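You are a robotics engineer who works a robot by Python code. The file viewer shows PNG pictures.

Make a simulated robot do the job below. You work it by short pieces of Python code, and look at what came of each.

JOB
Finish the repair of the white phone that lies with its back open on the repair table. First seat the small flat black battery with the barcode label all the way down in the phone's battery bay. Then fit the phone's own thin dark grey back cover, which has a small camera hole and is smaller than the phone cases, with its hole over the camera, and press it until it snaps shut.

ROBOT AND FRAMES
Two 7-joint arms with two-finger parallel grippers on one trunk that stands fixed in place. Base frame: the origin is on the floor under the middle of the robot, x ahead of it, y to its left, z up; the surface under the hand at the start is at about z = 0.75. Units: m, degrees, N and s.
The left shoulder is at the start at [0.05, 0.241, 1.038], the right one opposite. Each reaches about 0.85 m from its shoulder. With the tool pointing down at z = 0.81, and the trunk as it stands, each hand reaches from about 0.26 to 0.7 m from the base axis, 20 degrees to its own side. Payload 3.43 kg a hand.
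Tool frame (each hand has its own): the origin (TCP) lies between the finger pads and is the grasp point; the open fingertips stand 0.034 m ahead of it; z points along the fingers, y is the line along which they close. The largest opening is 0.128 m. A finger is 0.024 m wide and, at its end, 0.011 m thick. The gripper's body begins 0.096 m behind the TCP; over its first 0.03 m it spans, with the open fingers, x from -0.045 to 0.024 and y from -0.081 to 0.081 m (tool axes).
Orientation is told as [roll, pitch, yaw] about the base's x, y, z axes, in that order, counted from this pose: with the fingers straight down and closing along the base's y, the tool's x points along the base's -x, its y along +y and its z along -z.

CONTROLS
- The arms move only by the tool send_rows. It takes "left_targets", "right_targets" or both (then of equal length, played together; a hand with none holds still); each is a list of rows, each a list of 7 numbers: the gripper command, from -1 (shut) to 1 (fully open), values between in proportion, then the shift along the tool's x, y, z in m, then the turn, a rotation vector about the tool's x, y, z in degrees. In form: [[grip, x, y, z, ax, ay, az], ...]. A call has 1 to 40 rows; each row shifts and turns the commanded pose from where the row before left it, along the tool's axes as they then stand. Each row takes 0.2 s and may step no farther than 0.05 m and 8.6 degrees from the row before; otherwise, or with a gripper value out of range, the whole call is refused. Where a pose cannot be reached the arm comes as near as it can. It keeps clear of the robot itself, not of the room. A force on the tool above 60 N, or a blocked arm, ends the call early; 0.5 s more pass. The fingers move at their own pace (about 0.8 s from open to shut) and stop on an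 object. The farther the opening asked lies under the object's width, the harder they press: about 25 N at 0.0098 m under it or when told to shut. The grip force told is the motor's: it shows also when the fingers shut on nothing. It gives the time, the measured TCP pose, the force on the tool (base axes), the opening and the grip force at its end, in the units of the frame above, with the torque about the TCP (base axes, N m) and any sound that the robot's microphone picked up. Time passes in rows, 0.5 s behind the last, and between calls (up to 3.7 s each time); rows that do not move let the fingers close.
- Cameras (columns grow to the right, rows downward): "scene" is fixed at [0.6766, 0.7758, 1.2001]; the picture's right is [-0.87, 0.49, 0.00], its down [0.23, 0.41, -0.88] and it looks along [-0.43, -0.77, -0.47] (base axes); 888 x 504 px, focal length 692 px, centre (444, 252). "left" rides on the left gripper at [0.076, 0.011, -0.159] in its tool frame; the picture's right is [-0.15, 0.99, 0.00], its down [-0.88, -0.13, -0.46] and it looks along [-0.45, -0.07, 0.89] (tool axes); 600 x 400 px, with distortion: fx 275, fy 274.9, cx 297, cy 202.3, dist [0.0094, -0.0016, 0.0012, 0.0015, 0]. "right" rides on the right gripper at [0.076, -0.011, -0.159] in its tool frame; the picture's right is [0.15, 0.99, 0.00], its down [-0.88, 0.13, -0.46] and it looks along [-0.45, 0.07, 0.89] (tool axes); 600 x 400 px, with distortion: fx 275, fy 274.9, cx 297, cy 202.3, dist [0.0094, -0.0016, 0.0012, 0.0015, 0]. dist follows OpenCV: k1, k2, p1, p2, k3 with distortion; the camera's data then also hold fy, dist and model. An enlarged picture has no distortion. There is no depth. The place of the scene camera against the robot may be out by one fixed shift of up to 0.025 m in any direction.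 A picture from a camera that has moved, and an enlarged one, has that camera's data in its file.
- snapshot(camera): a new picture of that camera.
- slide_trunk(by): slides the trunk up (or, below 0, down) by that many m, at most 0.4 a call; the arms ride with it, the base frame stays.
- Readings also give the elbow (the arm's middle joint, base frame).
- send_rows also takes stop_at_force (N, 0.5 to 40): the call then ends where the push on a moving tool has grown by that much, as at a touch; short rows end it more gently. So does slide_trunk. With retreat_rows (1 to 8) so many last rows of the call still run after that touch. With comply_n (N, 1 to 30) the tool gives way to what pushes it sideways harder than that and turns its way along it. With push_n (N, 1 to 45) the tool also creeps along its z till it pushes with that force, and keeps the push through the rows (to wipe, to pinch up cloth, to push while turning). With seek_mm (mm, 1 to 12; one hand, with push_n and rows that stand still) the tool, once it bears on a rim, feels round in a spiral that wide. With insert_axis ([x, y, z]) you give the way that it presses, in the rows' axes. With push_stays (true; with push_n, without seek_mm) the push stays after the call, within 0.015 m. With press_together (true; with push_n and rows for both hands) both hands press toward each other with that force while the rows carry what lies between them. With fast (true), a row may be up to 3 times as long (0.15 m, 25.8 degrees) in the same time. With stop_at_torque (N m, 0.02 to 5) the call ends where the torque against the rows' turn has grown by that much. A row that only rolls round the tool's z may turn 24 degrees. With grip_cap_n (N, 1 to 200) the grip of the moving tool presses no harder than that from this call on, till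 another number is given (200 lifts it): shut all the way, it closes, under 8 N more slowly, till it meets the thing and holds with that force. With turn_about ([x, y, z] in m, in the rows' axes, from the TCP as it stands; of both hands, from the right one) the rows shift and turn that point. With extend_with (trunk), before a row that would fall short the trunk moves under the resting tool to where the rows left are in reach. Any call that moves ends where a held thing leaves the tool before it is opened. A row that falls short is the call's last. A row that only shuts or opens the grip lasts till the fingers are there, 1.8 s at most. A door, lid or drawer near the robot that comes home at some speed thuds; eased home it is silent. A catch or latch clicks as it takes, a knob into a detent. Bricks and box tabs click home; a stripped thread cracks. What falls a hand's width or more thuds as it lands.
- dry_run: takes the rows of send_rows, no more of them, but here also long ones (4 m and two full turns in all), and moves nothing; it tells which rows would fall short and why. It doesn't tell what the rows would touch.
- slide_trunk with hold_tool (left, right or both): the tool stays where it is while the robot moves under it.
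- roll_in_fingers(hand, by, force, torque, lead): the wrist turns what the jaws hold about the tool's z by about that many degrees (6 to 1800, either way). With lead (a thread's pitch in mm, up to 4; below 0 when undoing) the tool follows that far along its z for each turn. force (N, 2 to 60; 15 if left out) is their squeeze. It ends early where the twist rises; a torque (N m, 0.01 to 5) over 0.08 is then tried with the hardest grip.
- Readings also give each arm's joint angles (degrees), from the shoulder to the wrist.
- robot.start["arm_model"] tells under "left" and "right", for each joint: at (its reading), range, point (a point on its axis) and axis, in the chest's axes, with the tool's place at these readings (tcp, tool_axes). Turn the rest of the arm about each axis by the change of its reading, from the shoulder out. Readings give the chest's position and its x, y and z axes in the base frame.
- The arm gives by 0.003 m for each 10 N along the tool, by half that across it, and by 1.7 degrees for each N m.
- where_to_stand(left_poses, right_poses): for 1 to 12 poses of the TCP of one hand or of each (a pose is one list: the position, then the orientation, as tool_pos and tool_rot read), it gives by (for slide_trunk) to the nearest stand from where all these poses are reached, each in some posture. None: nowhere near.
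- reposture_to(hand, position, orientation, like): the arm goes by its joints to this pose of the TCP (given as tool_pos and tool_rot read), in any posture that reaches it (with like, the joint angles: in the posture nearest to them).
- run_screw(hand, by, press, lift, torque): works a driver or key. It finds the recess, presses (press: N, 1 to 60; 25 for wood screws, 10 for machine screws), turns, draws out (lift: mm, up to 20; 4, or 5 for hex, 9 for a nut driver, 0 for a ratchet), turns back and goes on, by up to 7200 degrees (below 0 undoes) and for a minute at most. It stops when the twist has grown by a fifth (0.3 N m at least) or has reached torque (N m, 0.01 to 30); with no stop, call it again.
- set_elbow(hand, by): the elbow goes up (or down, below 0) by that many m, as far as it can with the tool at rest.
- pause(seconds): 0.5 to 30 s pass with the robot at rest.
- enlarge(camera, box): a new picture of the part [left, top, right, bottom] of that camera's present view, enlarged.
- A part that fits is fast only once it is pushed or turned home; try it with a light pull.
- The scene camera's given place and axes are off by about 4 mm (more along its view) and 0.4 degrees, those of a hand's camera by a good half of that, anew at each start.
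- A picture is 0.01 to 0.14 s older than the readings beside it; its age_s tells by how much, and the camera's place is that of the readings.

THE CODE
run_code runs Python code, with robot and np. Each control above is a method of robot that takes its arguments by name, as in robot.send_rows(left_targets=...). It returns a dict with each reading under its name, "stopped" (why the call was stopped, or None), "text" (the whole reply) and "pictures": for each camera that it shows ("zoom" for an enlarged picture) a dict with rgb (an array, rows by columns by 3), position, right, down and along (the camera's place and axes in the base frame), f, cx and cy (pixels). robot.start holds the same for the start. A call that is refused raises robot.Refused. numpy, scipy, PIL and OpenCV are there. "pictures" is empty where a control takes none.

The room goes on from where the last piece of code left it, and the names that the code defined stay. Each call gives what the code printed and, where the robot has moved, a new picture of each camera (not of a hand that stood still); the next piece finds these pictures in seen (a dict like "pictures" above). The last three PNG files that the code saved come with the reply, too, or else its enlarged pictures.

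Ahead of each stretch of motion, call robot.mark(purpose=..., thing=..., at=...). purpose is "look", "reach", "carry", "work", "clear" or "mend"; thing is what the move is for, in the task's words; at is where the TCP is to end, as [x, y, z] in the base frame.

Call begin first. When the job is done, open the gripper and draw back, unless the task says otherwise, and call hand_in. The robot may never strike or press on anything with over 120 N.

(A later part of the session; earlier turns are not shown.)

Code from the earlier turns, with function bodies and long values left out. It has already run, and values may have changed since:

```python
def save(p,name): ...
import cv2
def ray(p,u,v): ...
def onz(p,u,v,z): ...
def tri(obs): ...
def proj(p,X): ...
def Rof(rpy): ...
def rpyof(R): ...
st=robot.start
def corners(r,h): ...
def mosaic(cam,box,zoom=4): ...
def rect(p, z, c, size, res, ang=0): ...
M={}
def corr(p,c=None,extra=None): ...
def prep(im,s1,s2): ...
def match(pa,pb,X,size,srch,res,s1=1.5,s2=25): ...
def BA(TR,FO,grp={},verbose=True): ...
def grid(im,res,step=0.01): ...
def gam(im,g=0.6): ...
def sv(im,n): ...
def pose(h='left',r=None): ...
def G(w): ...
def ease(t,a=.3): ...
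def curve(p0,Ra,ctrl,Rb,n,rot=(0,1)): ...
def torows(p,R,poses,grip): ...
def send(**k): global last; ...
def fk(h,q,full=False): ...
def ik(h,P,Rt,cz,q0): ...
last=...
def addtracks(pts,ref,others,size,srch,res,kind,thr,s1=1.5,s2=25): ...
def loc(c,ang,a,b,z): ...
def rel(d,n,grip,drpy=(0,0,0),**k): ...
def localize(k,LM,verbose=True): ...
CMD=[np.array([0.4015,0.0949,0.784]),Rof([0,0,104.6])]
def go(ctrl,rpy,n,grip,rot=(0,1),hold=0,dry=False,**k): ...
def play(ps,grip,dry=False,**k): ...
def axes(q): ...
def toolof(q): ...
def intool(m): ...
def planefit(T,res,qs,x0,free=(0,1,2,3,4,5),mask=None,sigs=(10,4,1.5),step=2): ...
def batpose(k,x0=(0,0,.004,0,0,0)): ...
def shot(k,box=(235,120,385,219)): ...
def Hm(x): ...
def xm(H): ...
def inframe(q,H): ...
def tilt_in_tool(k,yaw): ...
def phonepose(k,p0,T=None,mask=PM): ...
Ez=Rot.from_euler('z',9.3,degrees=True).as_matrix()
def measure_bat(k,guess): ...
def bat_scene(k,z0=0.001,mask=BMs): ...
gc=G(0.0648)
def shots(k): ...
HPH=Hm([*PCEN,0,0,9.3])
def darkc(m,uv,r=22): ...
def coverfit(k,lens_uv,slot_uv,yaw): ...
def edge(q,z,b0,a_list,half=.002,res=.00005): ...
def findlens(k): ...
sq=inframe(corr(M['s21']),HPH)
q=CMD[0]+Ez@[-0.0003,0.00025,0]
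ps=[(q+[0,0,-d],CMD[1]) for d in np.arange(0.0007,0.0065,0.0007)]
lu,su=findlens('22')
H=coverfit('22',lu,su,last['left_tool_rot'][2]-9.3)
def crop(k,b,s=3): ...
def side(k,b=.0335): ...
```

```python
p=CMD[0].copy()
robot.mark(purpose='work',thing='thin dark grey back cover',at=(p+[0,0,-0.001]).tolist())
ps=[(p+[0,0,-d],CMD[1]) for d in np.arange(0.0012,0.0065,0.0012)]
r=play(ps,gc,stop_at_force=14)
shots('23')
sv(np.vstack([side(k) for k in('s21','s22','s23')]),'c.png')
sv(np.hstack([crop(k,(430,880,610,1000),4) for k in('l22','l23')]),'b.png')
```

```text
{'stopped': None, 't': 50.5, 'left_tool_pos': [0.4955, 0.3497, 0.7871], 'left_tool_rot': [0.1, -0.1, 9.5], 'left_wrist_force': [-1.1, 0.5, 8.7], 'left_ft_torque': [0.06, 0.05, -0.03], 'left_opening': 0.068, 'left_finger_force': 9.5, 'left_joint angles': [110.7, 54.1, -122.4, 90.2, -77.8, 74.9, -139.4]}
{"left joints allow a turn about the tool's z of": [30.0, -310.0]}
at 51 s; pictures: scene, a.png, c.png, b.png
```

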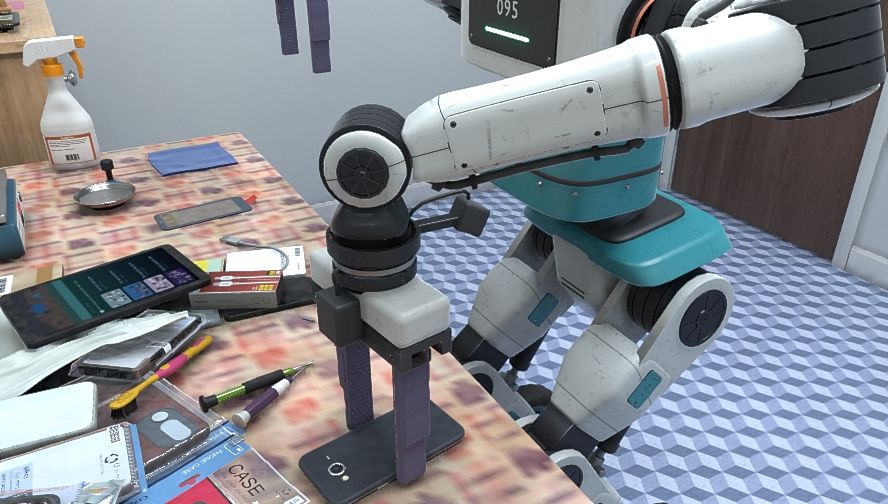

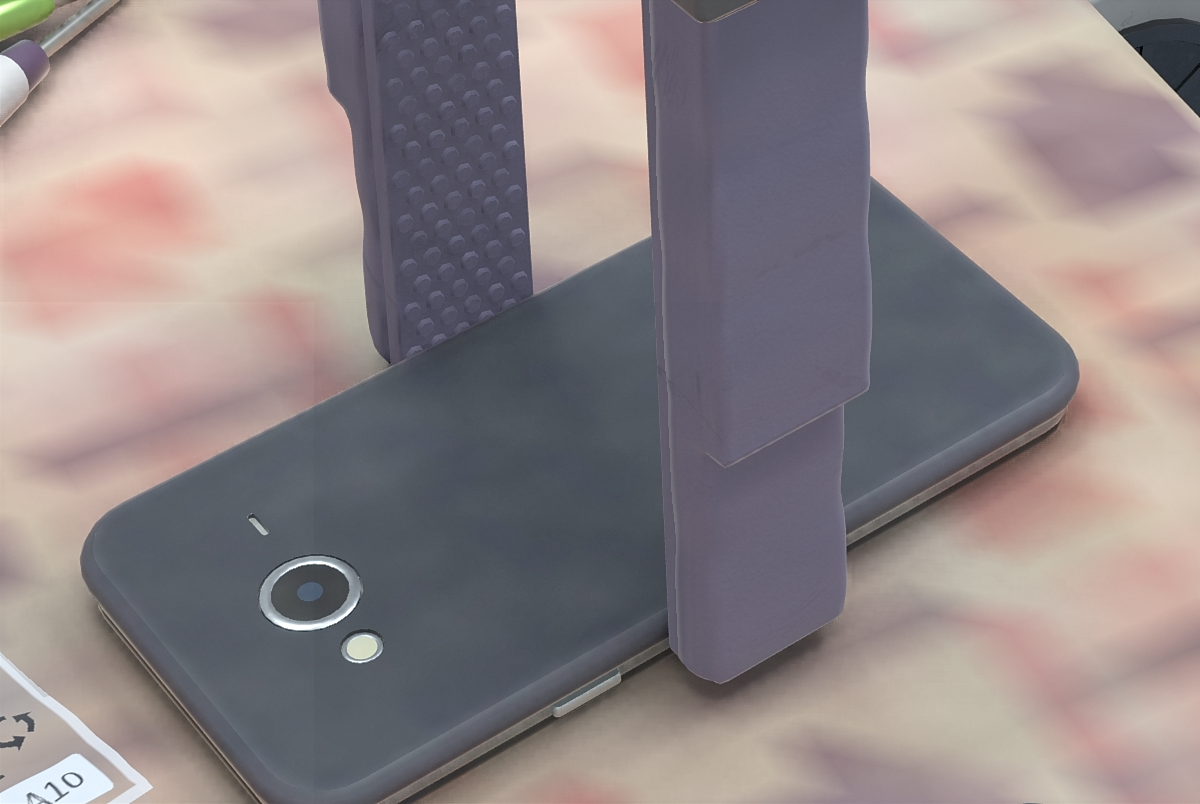

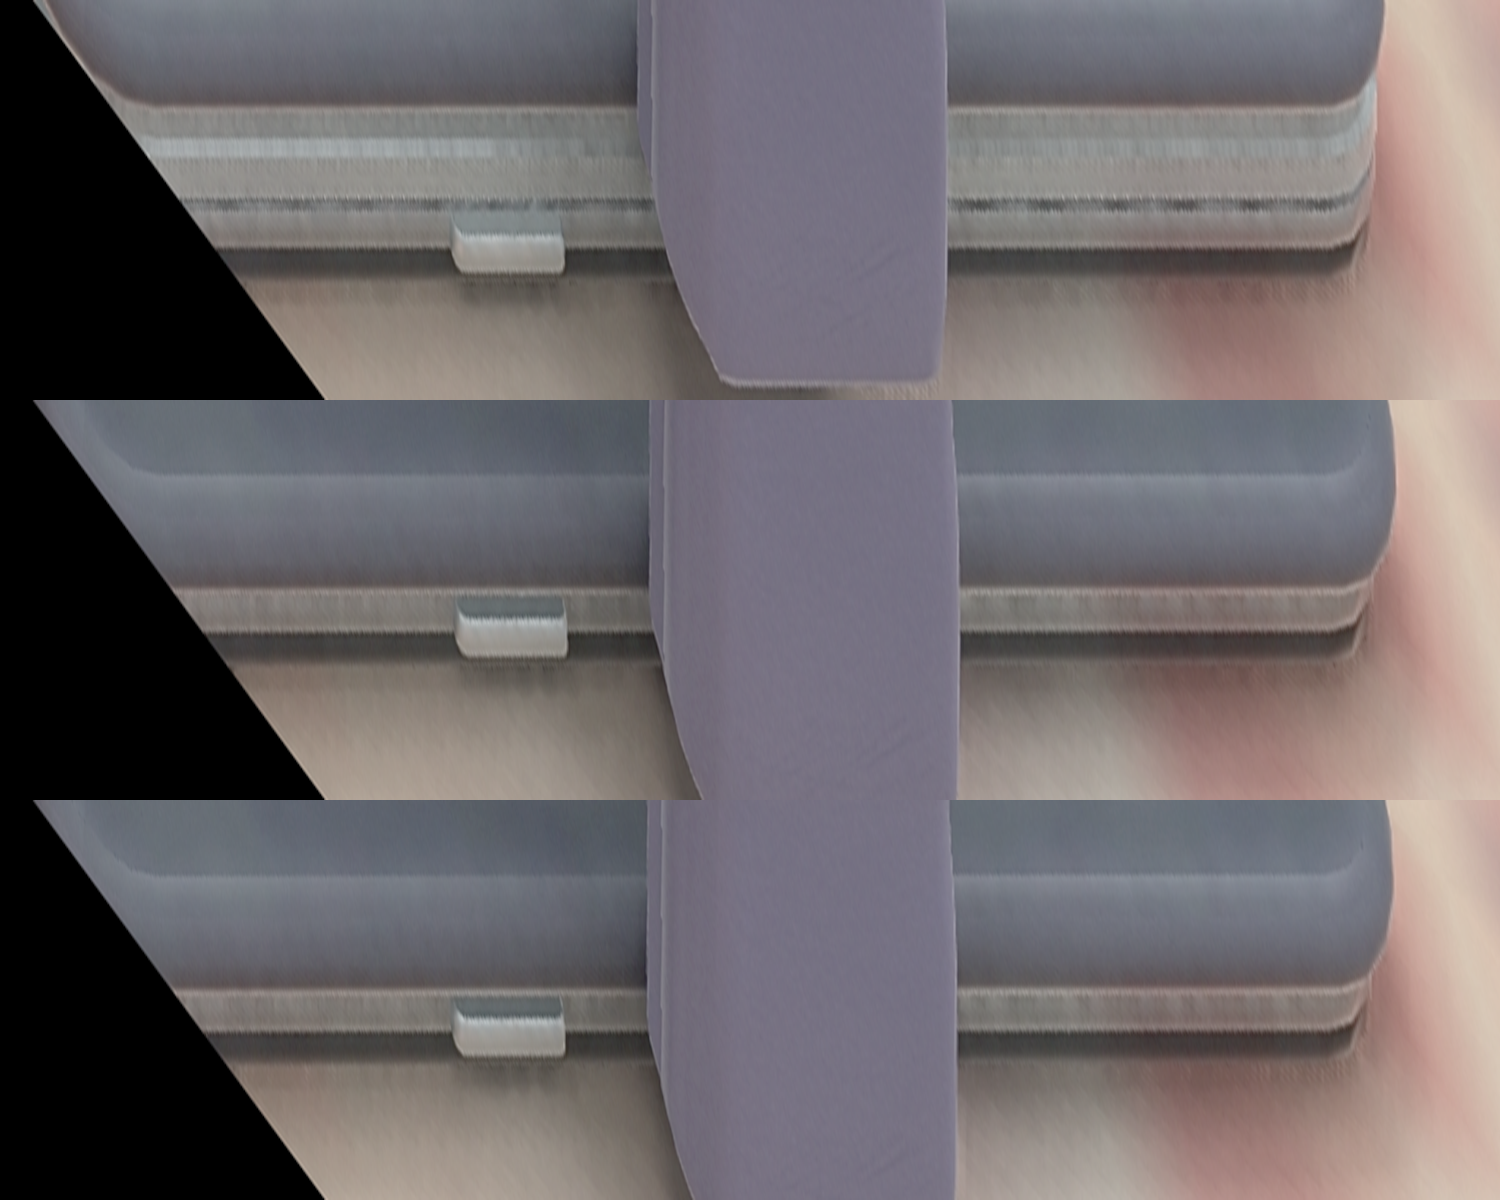

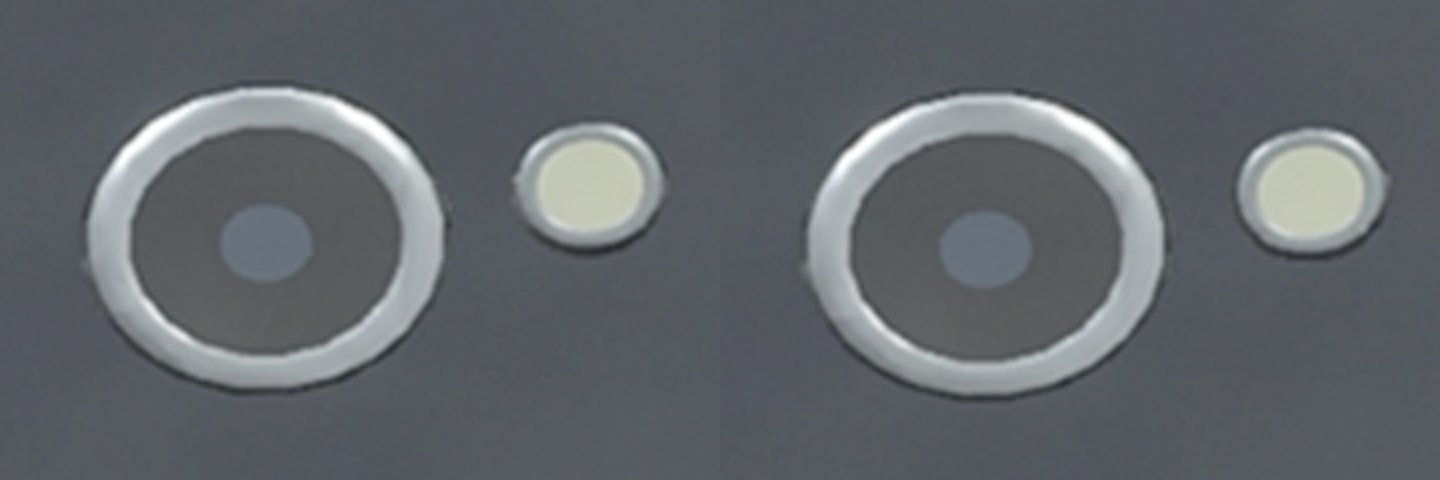

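```python
robot.mark(purpose='work',thing='thin dark grey back cover',at=(p+[0,0,0.002]).tolist())
r=go([p+[0,0,0.002]],None,3,gc,hold=2)
shots('24')
sv(np.vstack([side(k) for k in('s23','s24')]),'c.png')
sv(np.hstack([crop(k,(430,880,610,1000),4) for k in('l23','l24')]),'b.png')
```

```text
{'stopped': None, 't': 51.7, 'left_tool_pos': [0.4967, 0.3505, 0.7898], 'left_tool_rot': [0.0, 0.1, 9.5], 'left_wrist_force': [0.9, 0.1, -0.9], 'left_ft_torque': [-0.01, 0.02, 0.03], 'left_opening': 0.068, 'left_finger_force': 8.1, 'left_joint angles': [110.9, 54.2, -122.1, 90.2, -77.6, 75.4, -139.5]}
{'left_mean force': [-0.3, 0.2, -0.87], 'right_mean force': [-0.18, -0.12, -0.1], "left joints allow a turn about the tool's z of": [30.0, -310.0]}
at 52 s; pictures: scene, a.png, c.png, b.png
```

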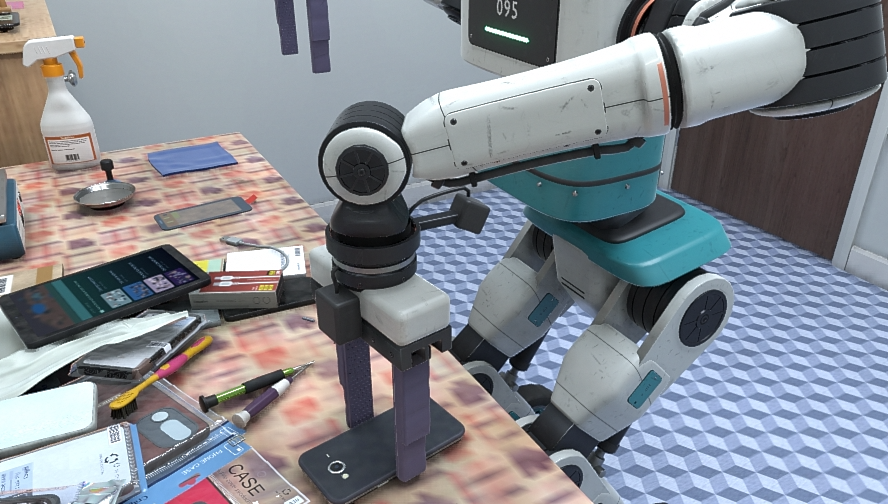

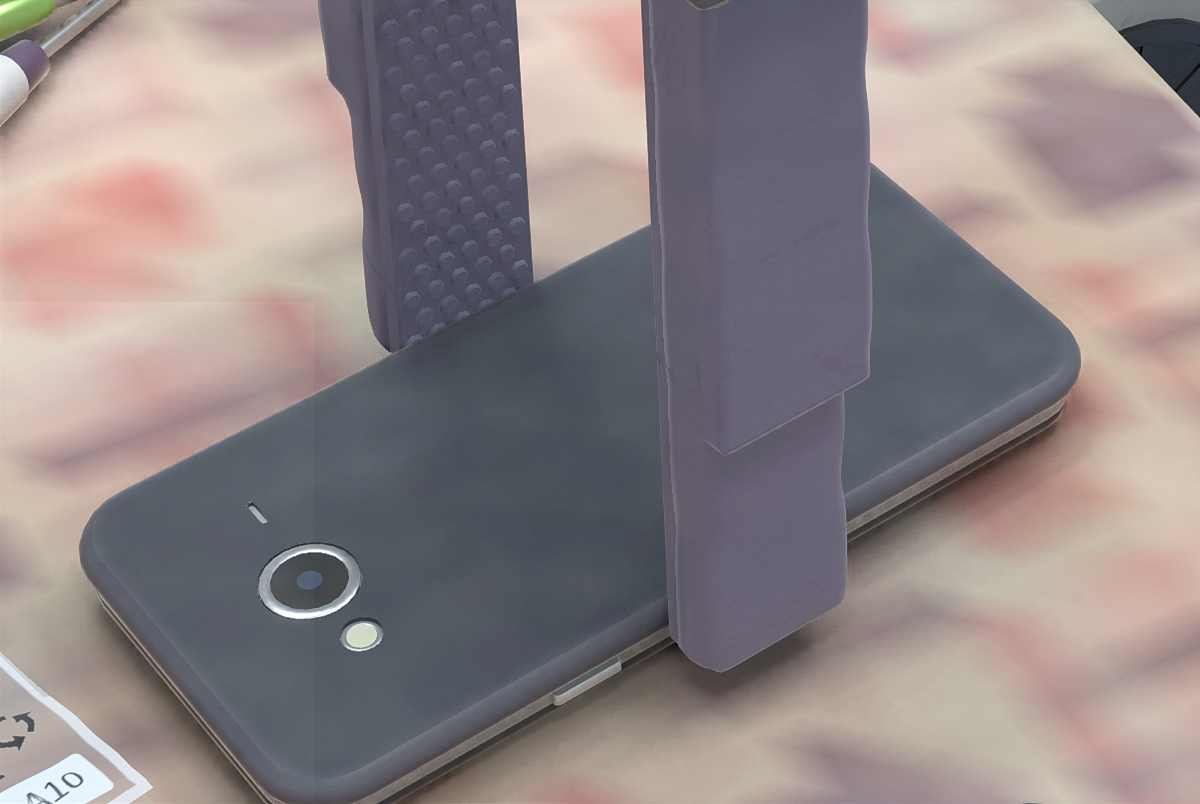

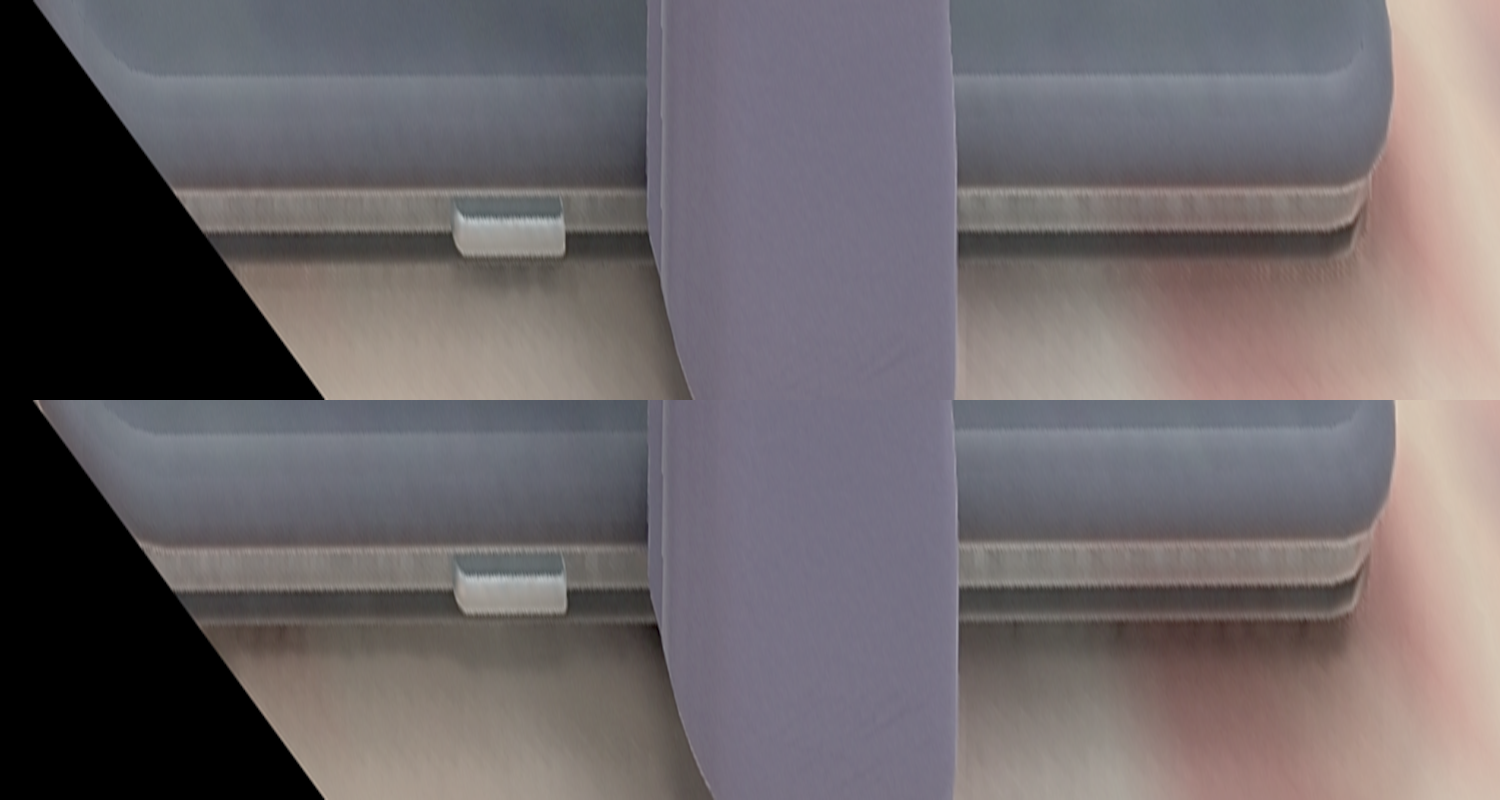

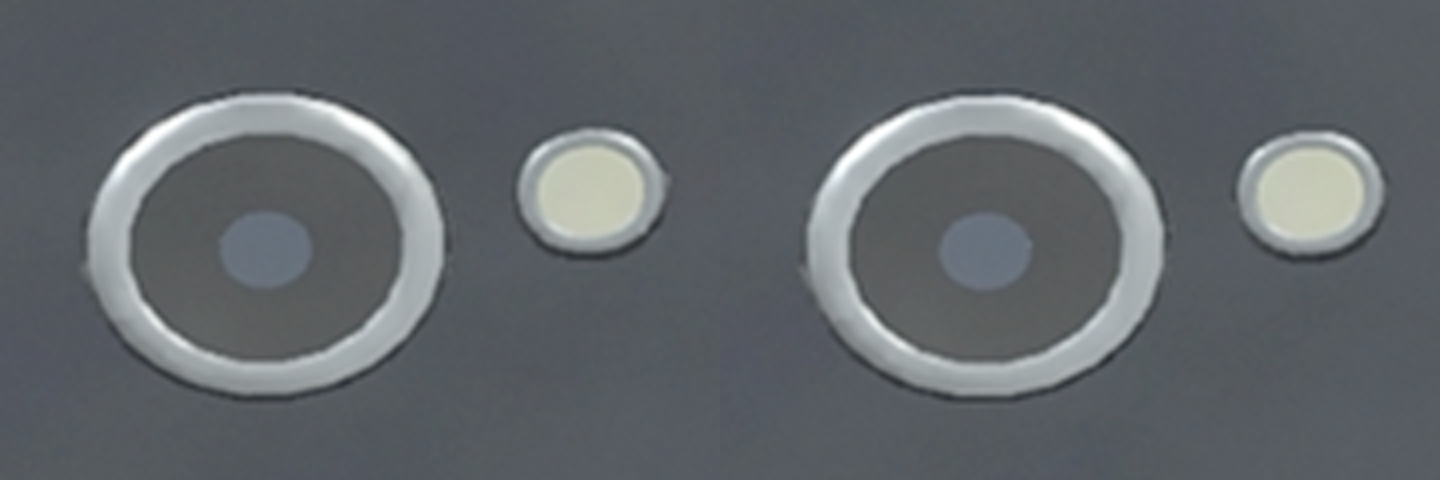

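```python
robot.mark(purpose='carry',thing='white phone with its back cover',at=(p+[0,0,-0.001]).tolist())
r=go([p+[0,0,-0.001]],None,3,gc,stop_at_force=4)
e=p+[-0.06,0,0.13]
robot.mark(purpose='clear',thing='thin dark grey back cover',at=e.tolist())
ps=[tuple(CMD)]*2+curve(CMD[0],CMD[1],[CMD[0]+[0,0,0.08],e],CMD[1],9)
r=play(ps,np.concatenate([[G(0.08)]*2,np.linspace(G(0.086),1,9)]))
shots('25')
M['l25']=mosaic('left',[235,160,385,259],4);sv(M['l25']['rgb'],'b.png')
s=robot.snapshot(camera='scene')['pictures']['scene']['rgb'];sv(np.vstack([st['pictures']['scene']['rgb'],s]),'c.png')
```

```text
{'stopped': None, 't': 52.5, 'left_tool_pos': [0.4963, 0.3492, 0.7875], 'left_tool_rot': [0.1, 0.1, 9.5], 'left_wrist_force': [-0.6, 0.8, -1.6], 'left_ft_torque': [0.02, -0.04, 0.01], 'left_opening': 0.068, 'left_finger_force': 8.5, 'left_joint angles': [110.6, 54.1, -122.2, 90.2, -77.8, 75.1, -139.4]}
{"left joints allow a turn about the tool's z of": [30.0, -310.0]}
{'stopped': None, 't': 55.6, 'left_tool_pos': [0.4361, 0.3504, 0.9191], 'left_tool_rot': [0.0, -0.3, 9.4], 'left_wrist_force': [0.0, -0.3, 0.5], 'left_ft_torque': [-0.02, -0.02, -0.04], 'left_opening': 0.1279, 'left_finger_force': 0.1, 'left_joint angles': [128.2, 62.5, -117.2, 101.5, -72.4, 93.8, -135.1]}
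{"left joints allow a turn about the tool's z of": [30.0, -310.0]}
at 56 s; pictures: scene, left, a.png, b.png, c.png
```

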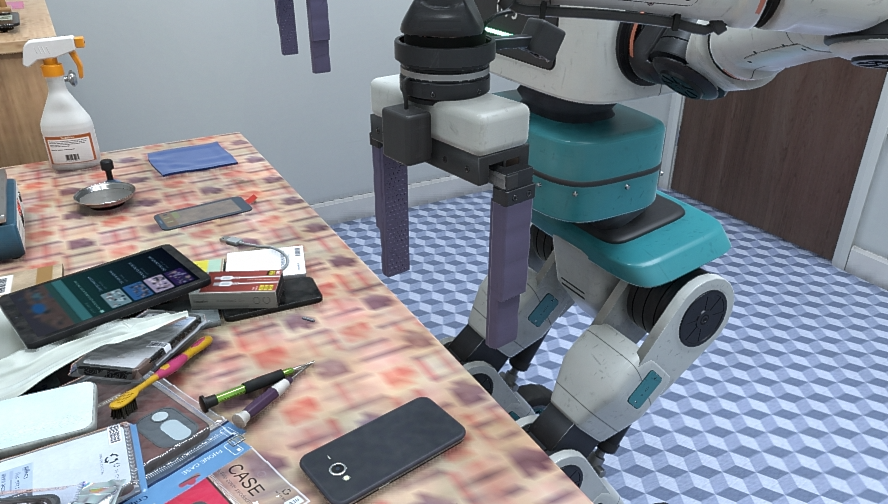

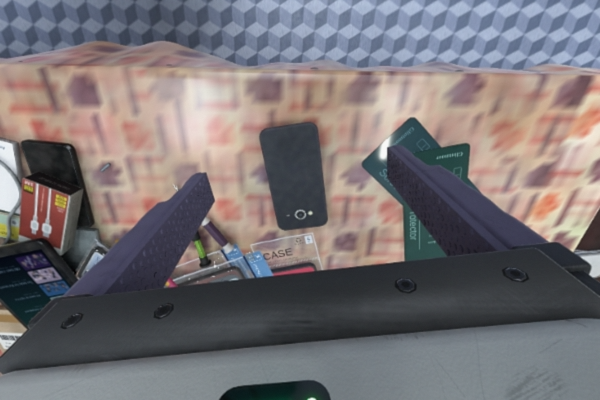

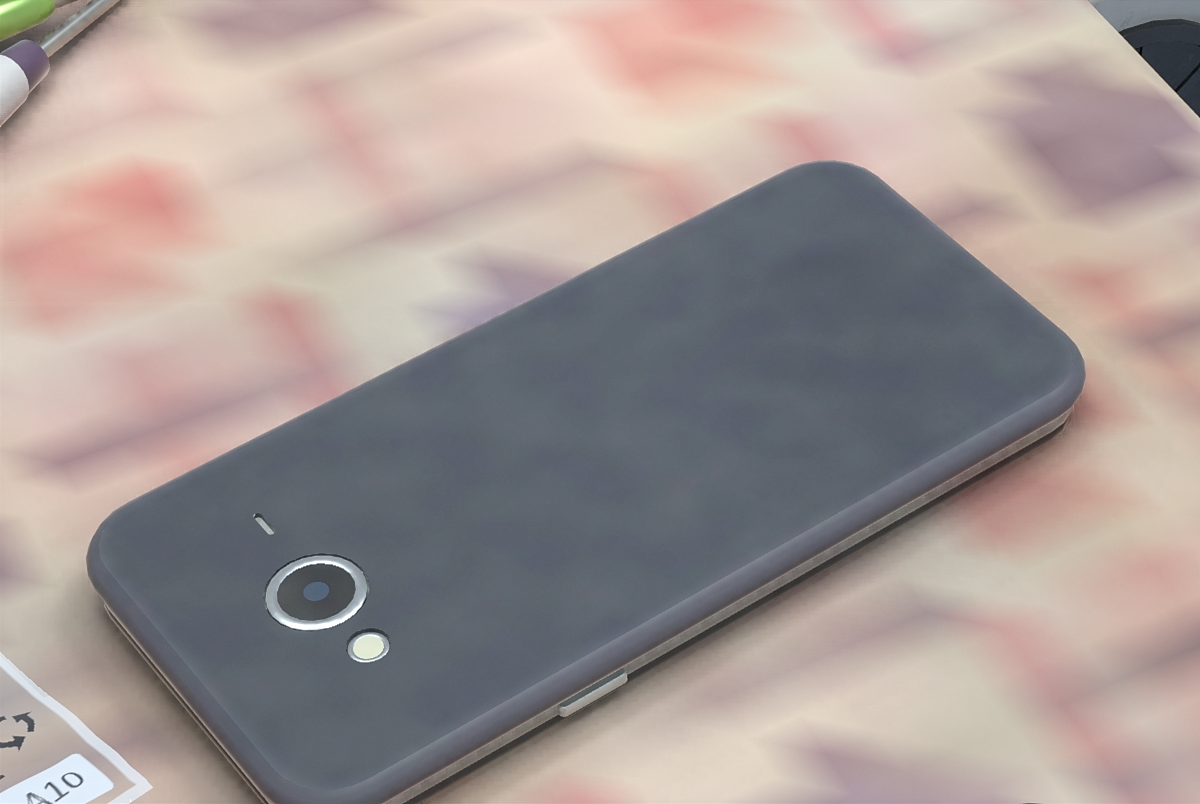

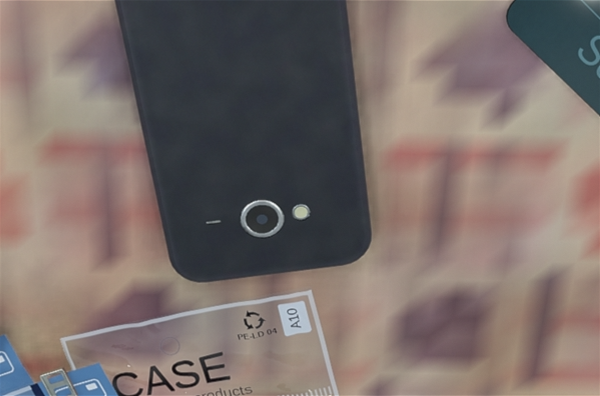

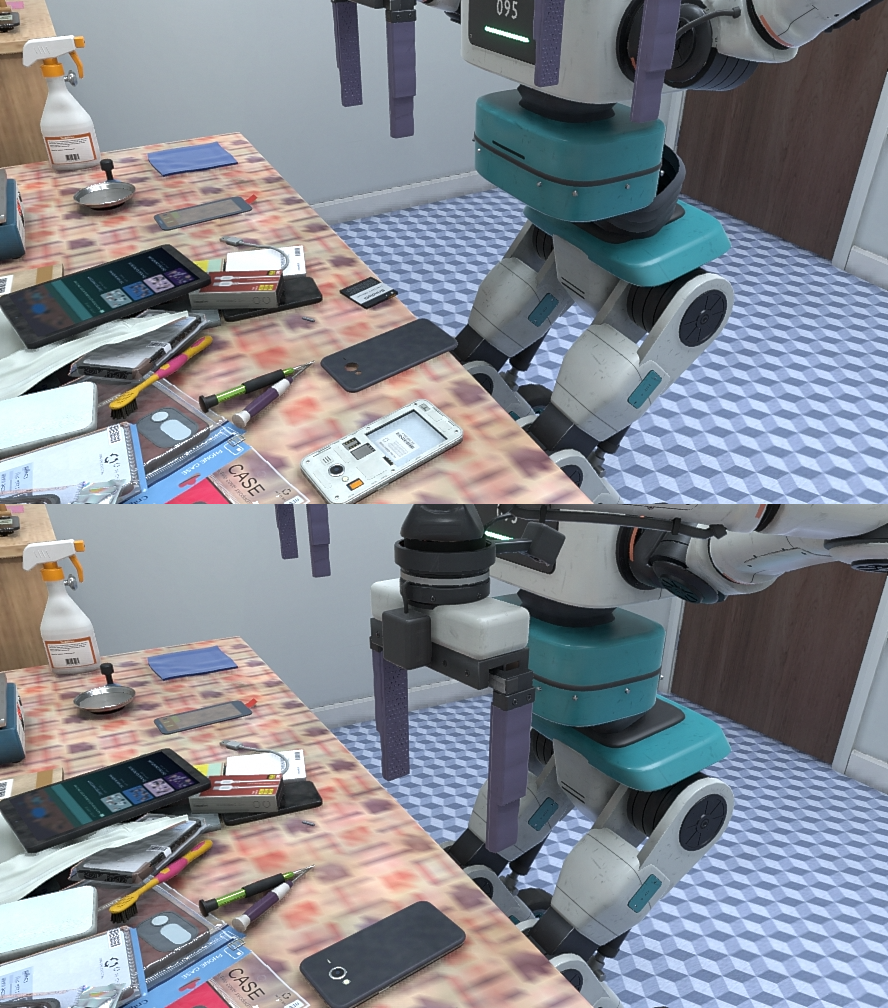

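Request:
hand_in()

```text
Handed in.
```

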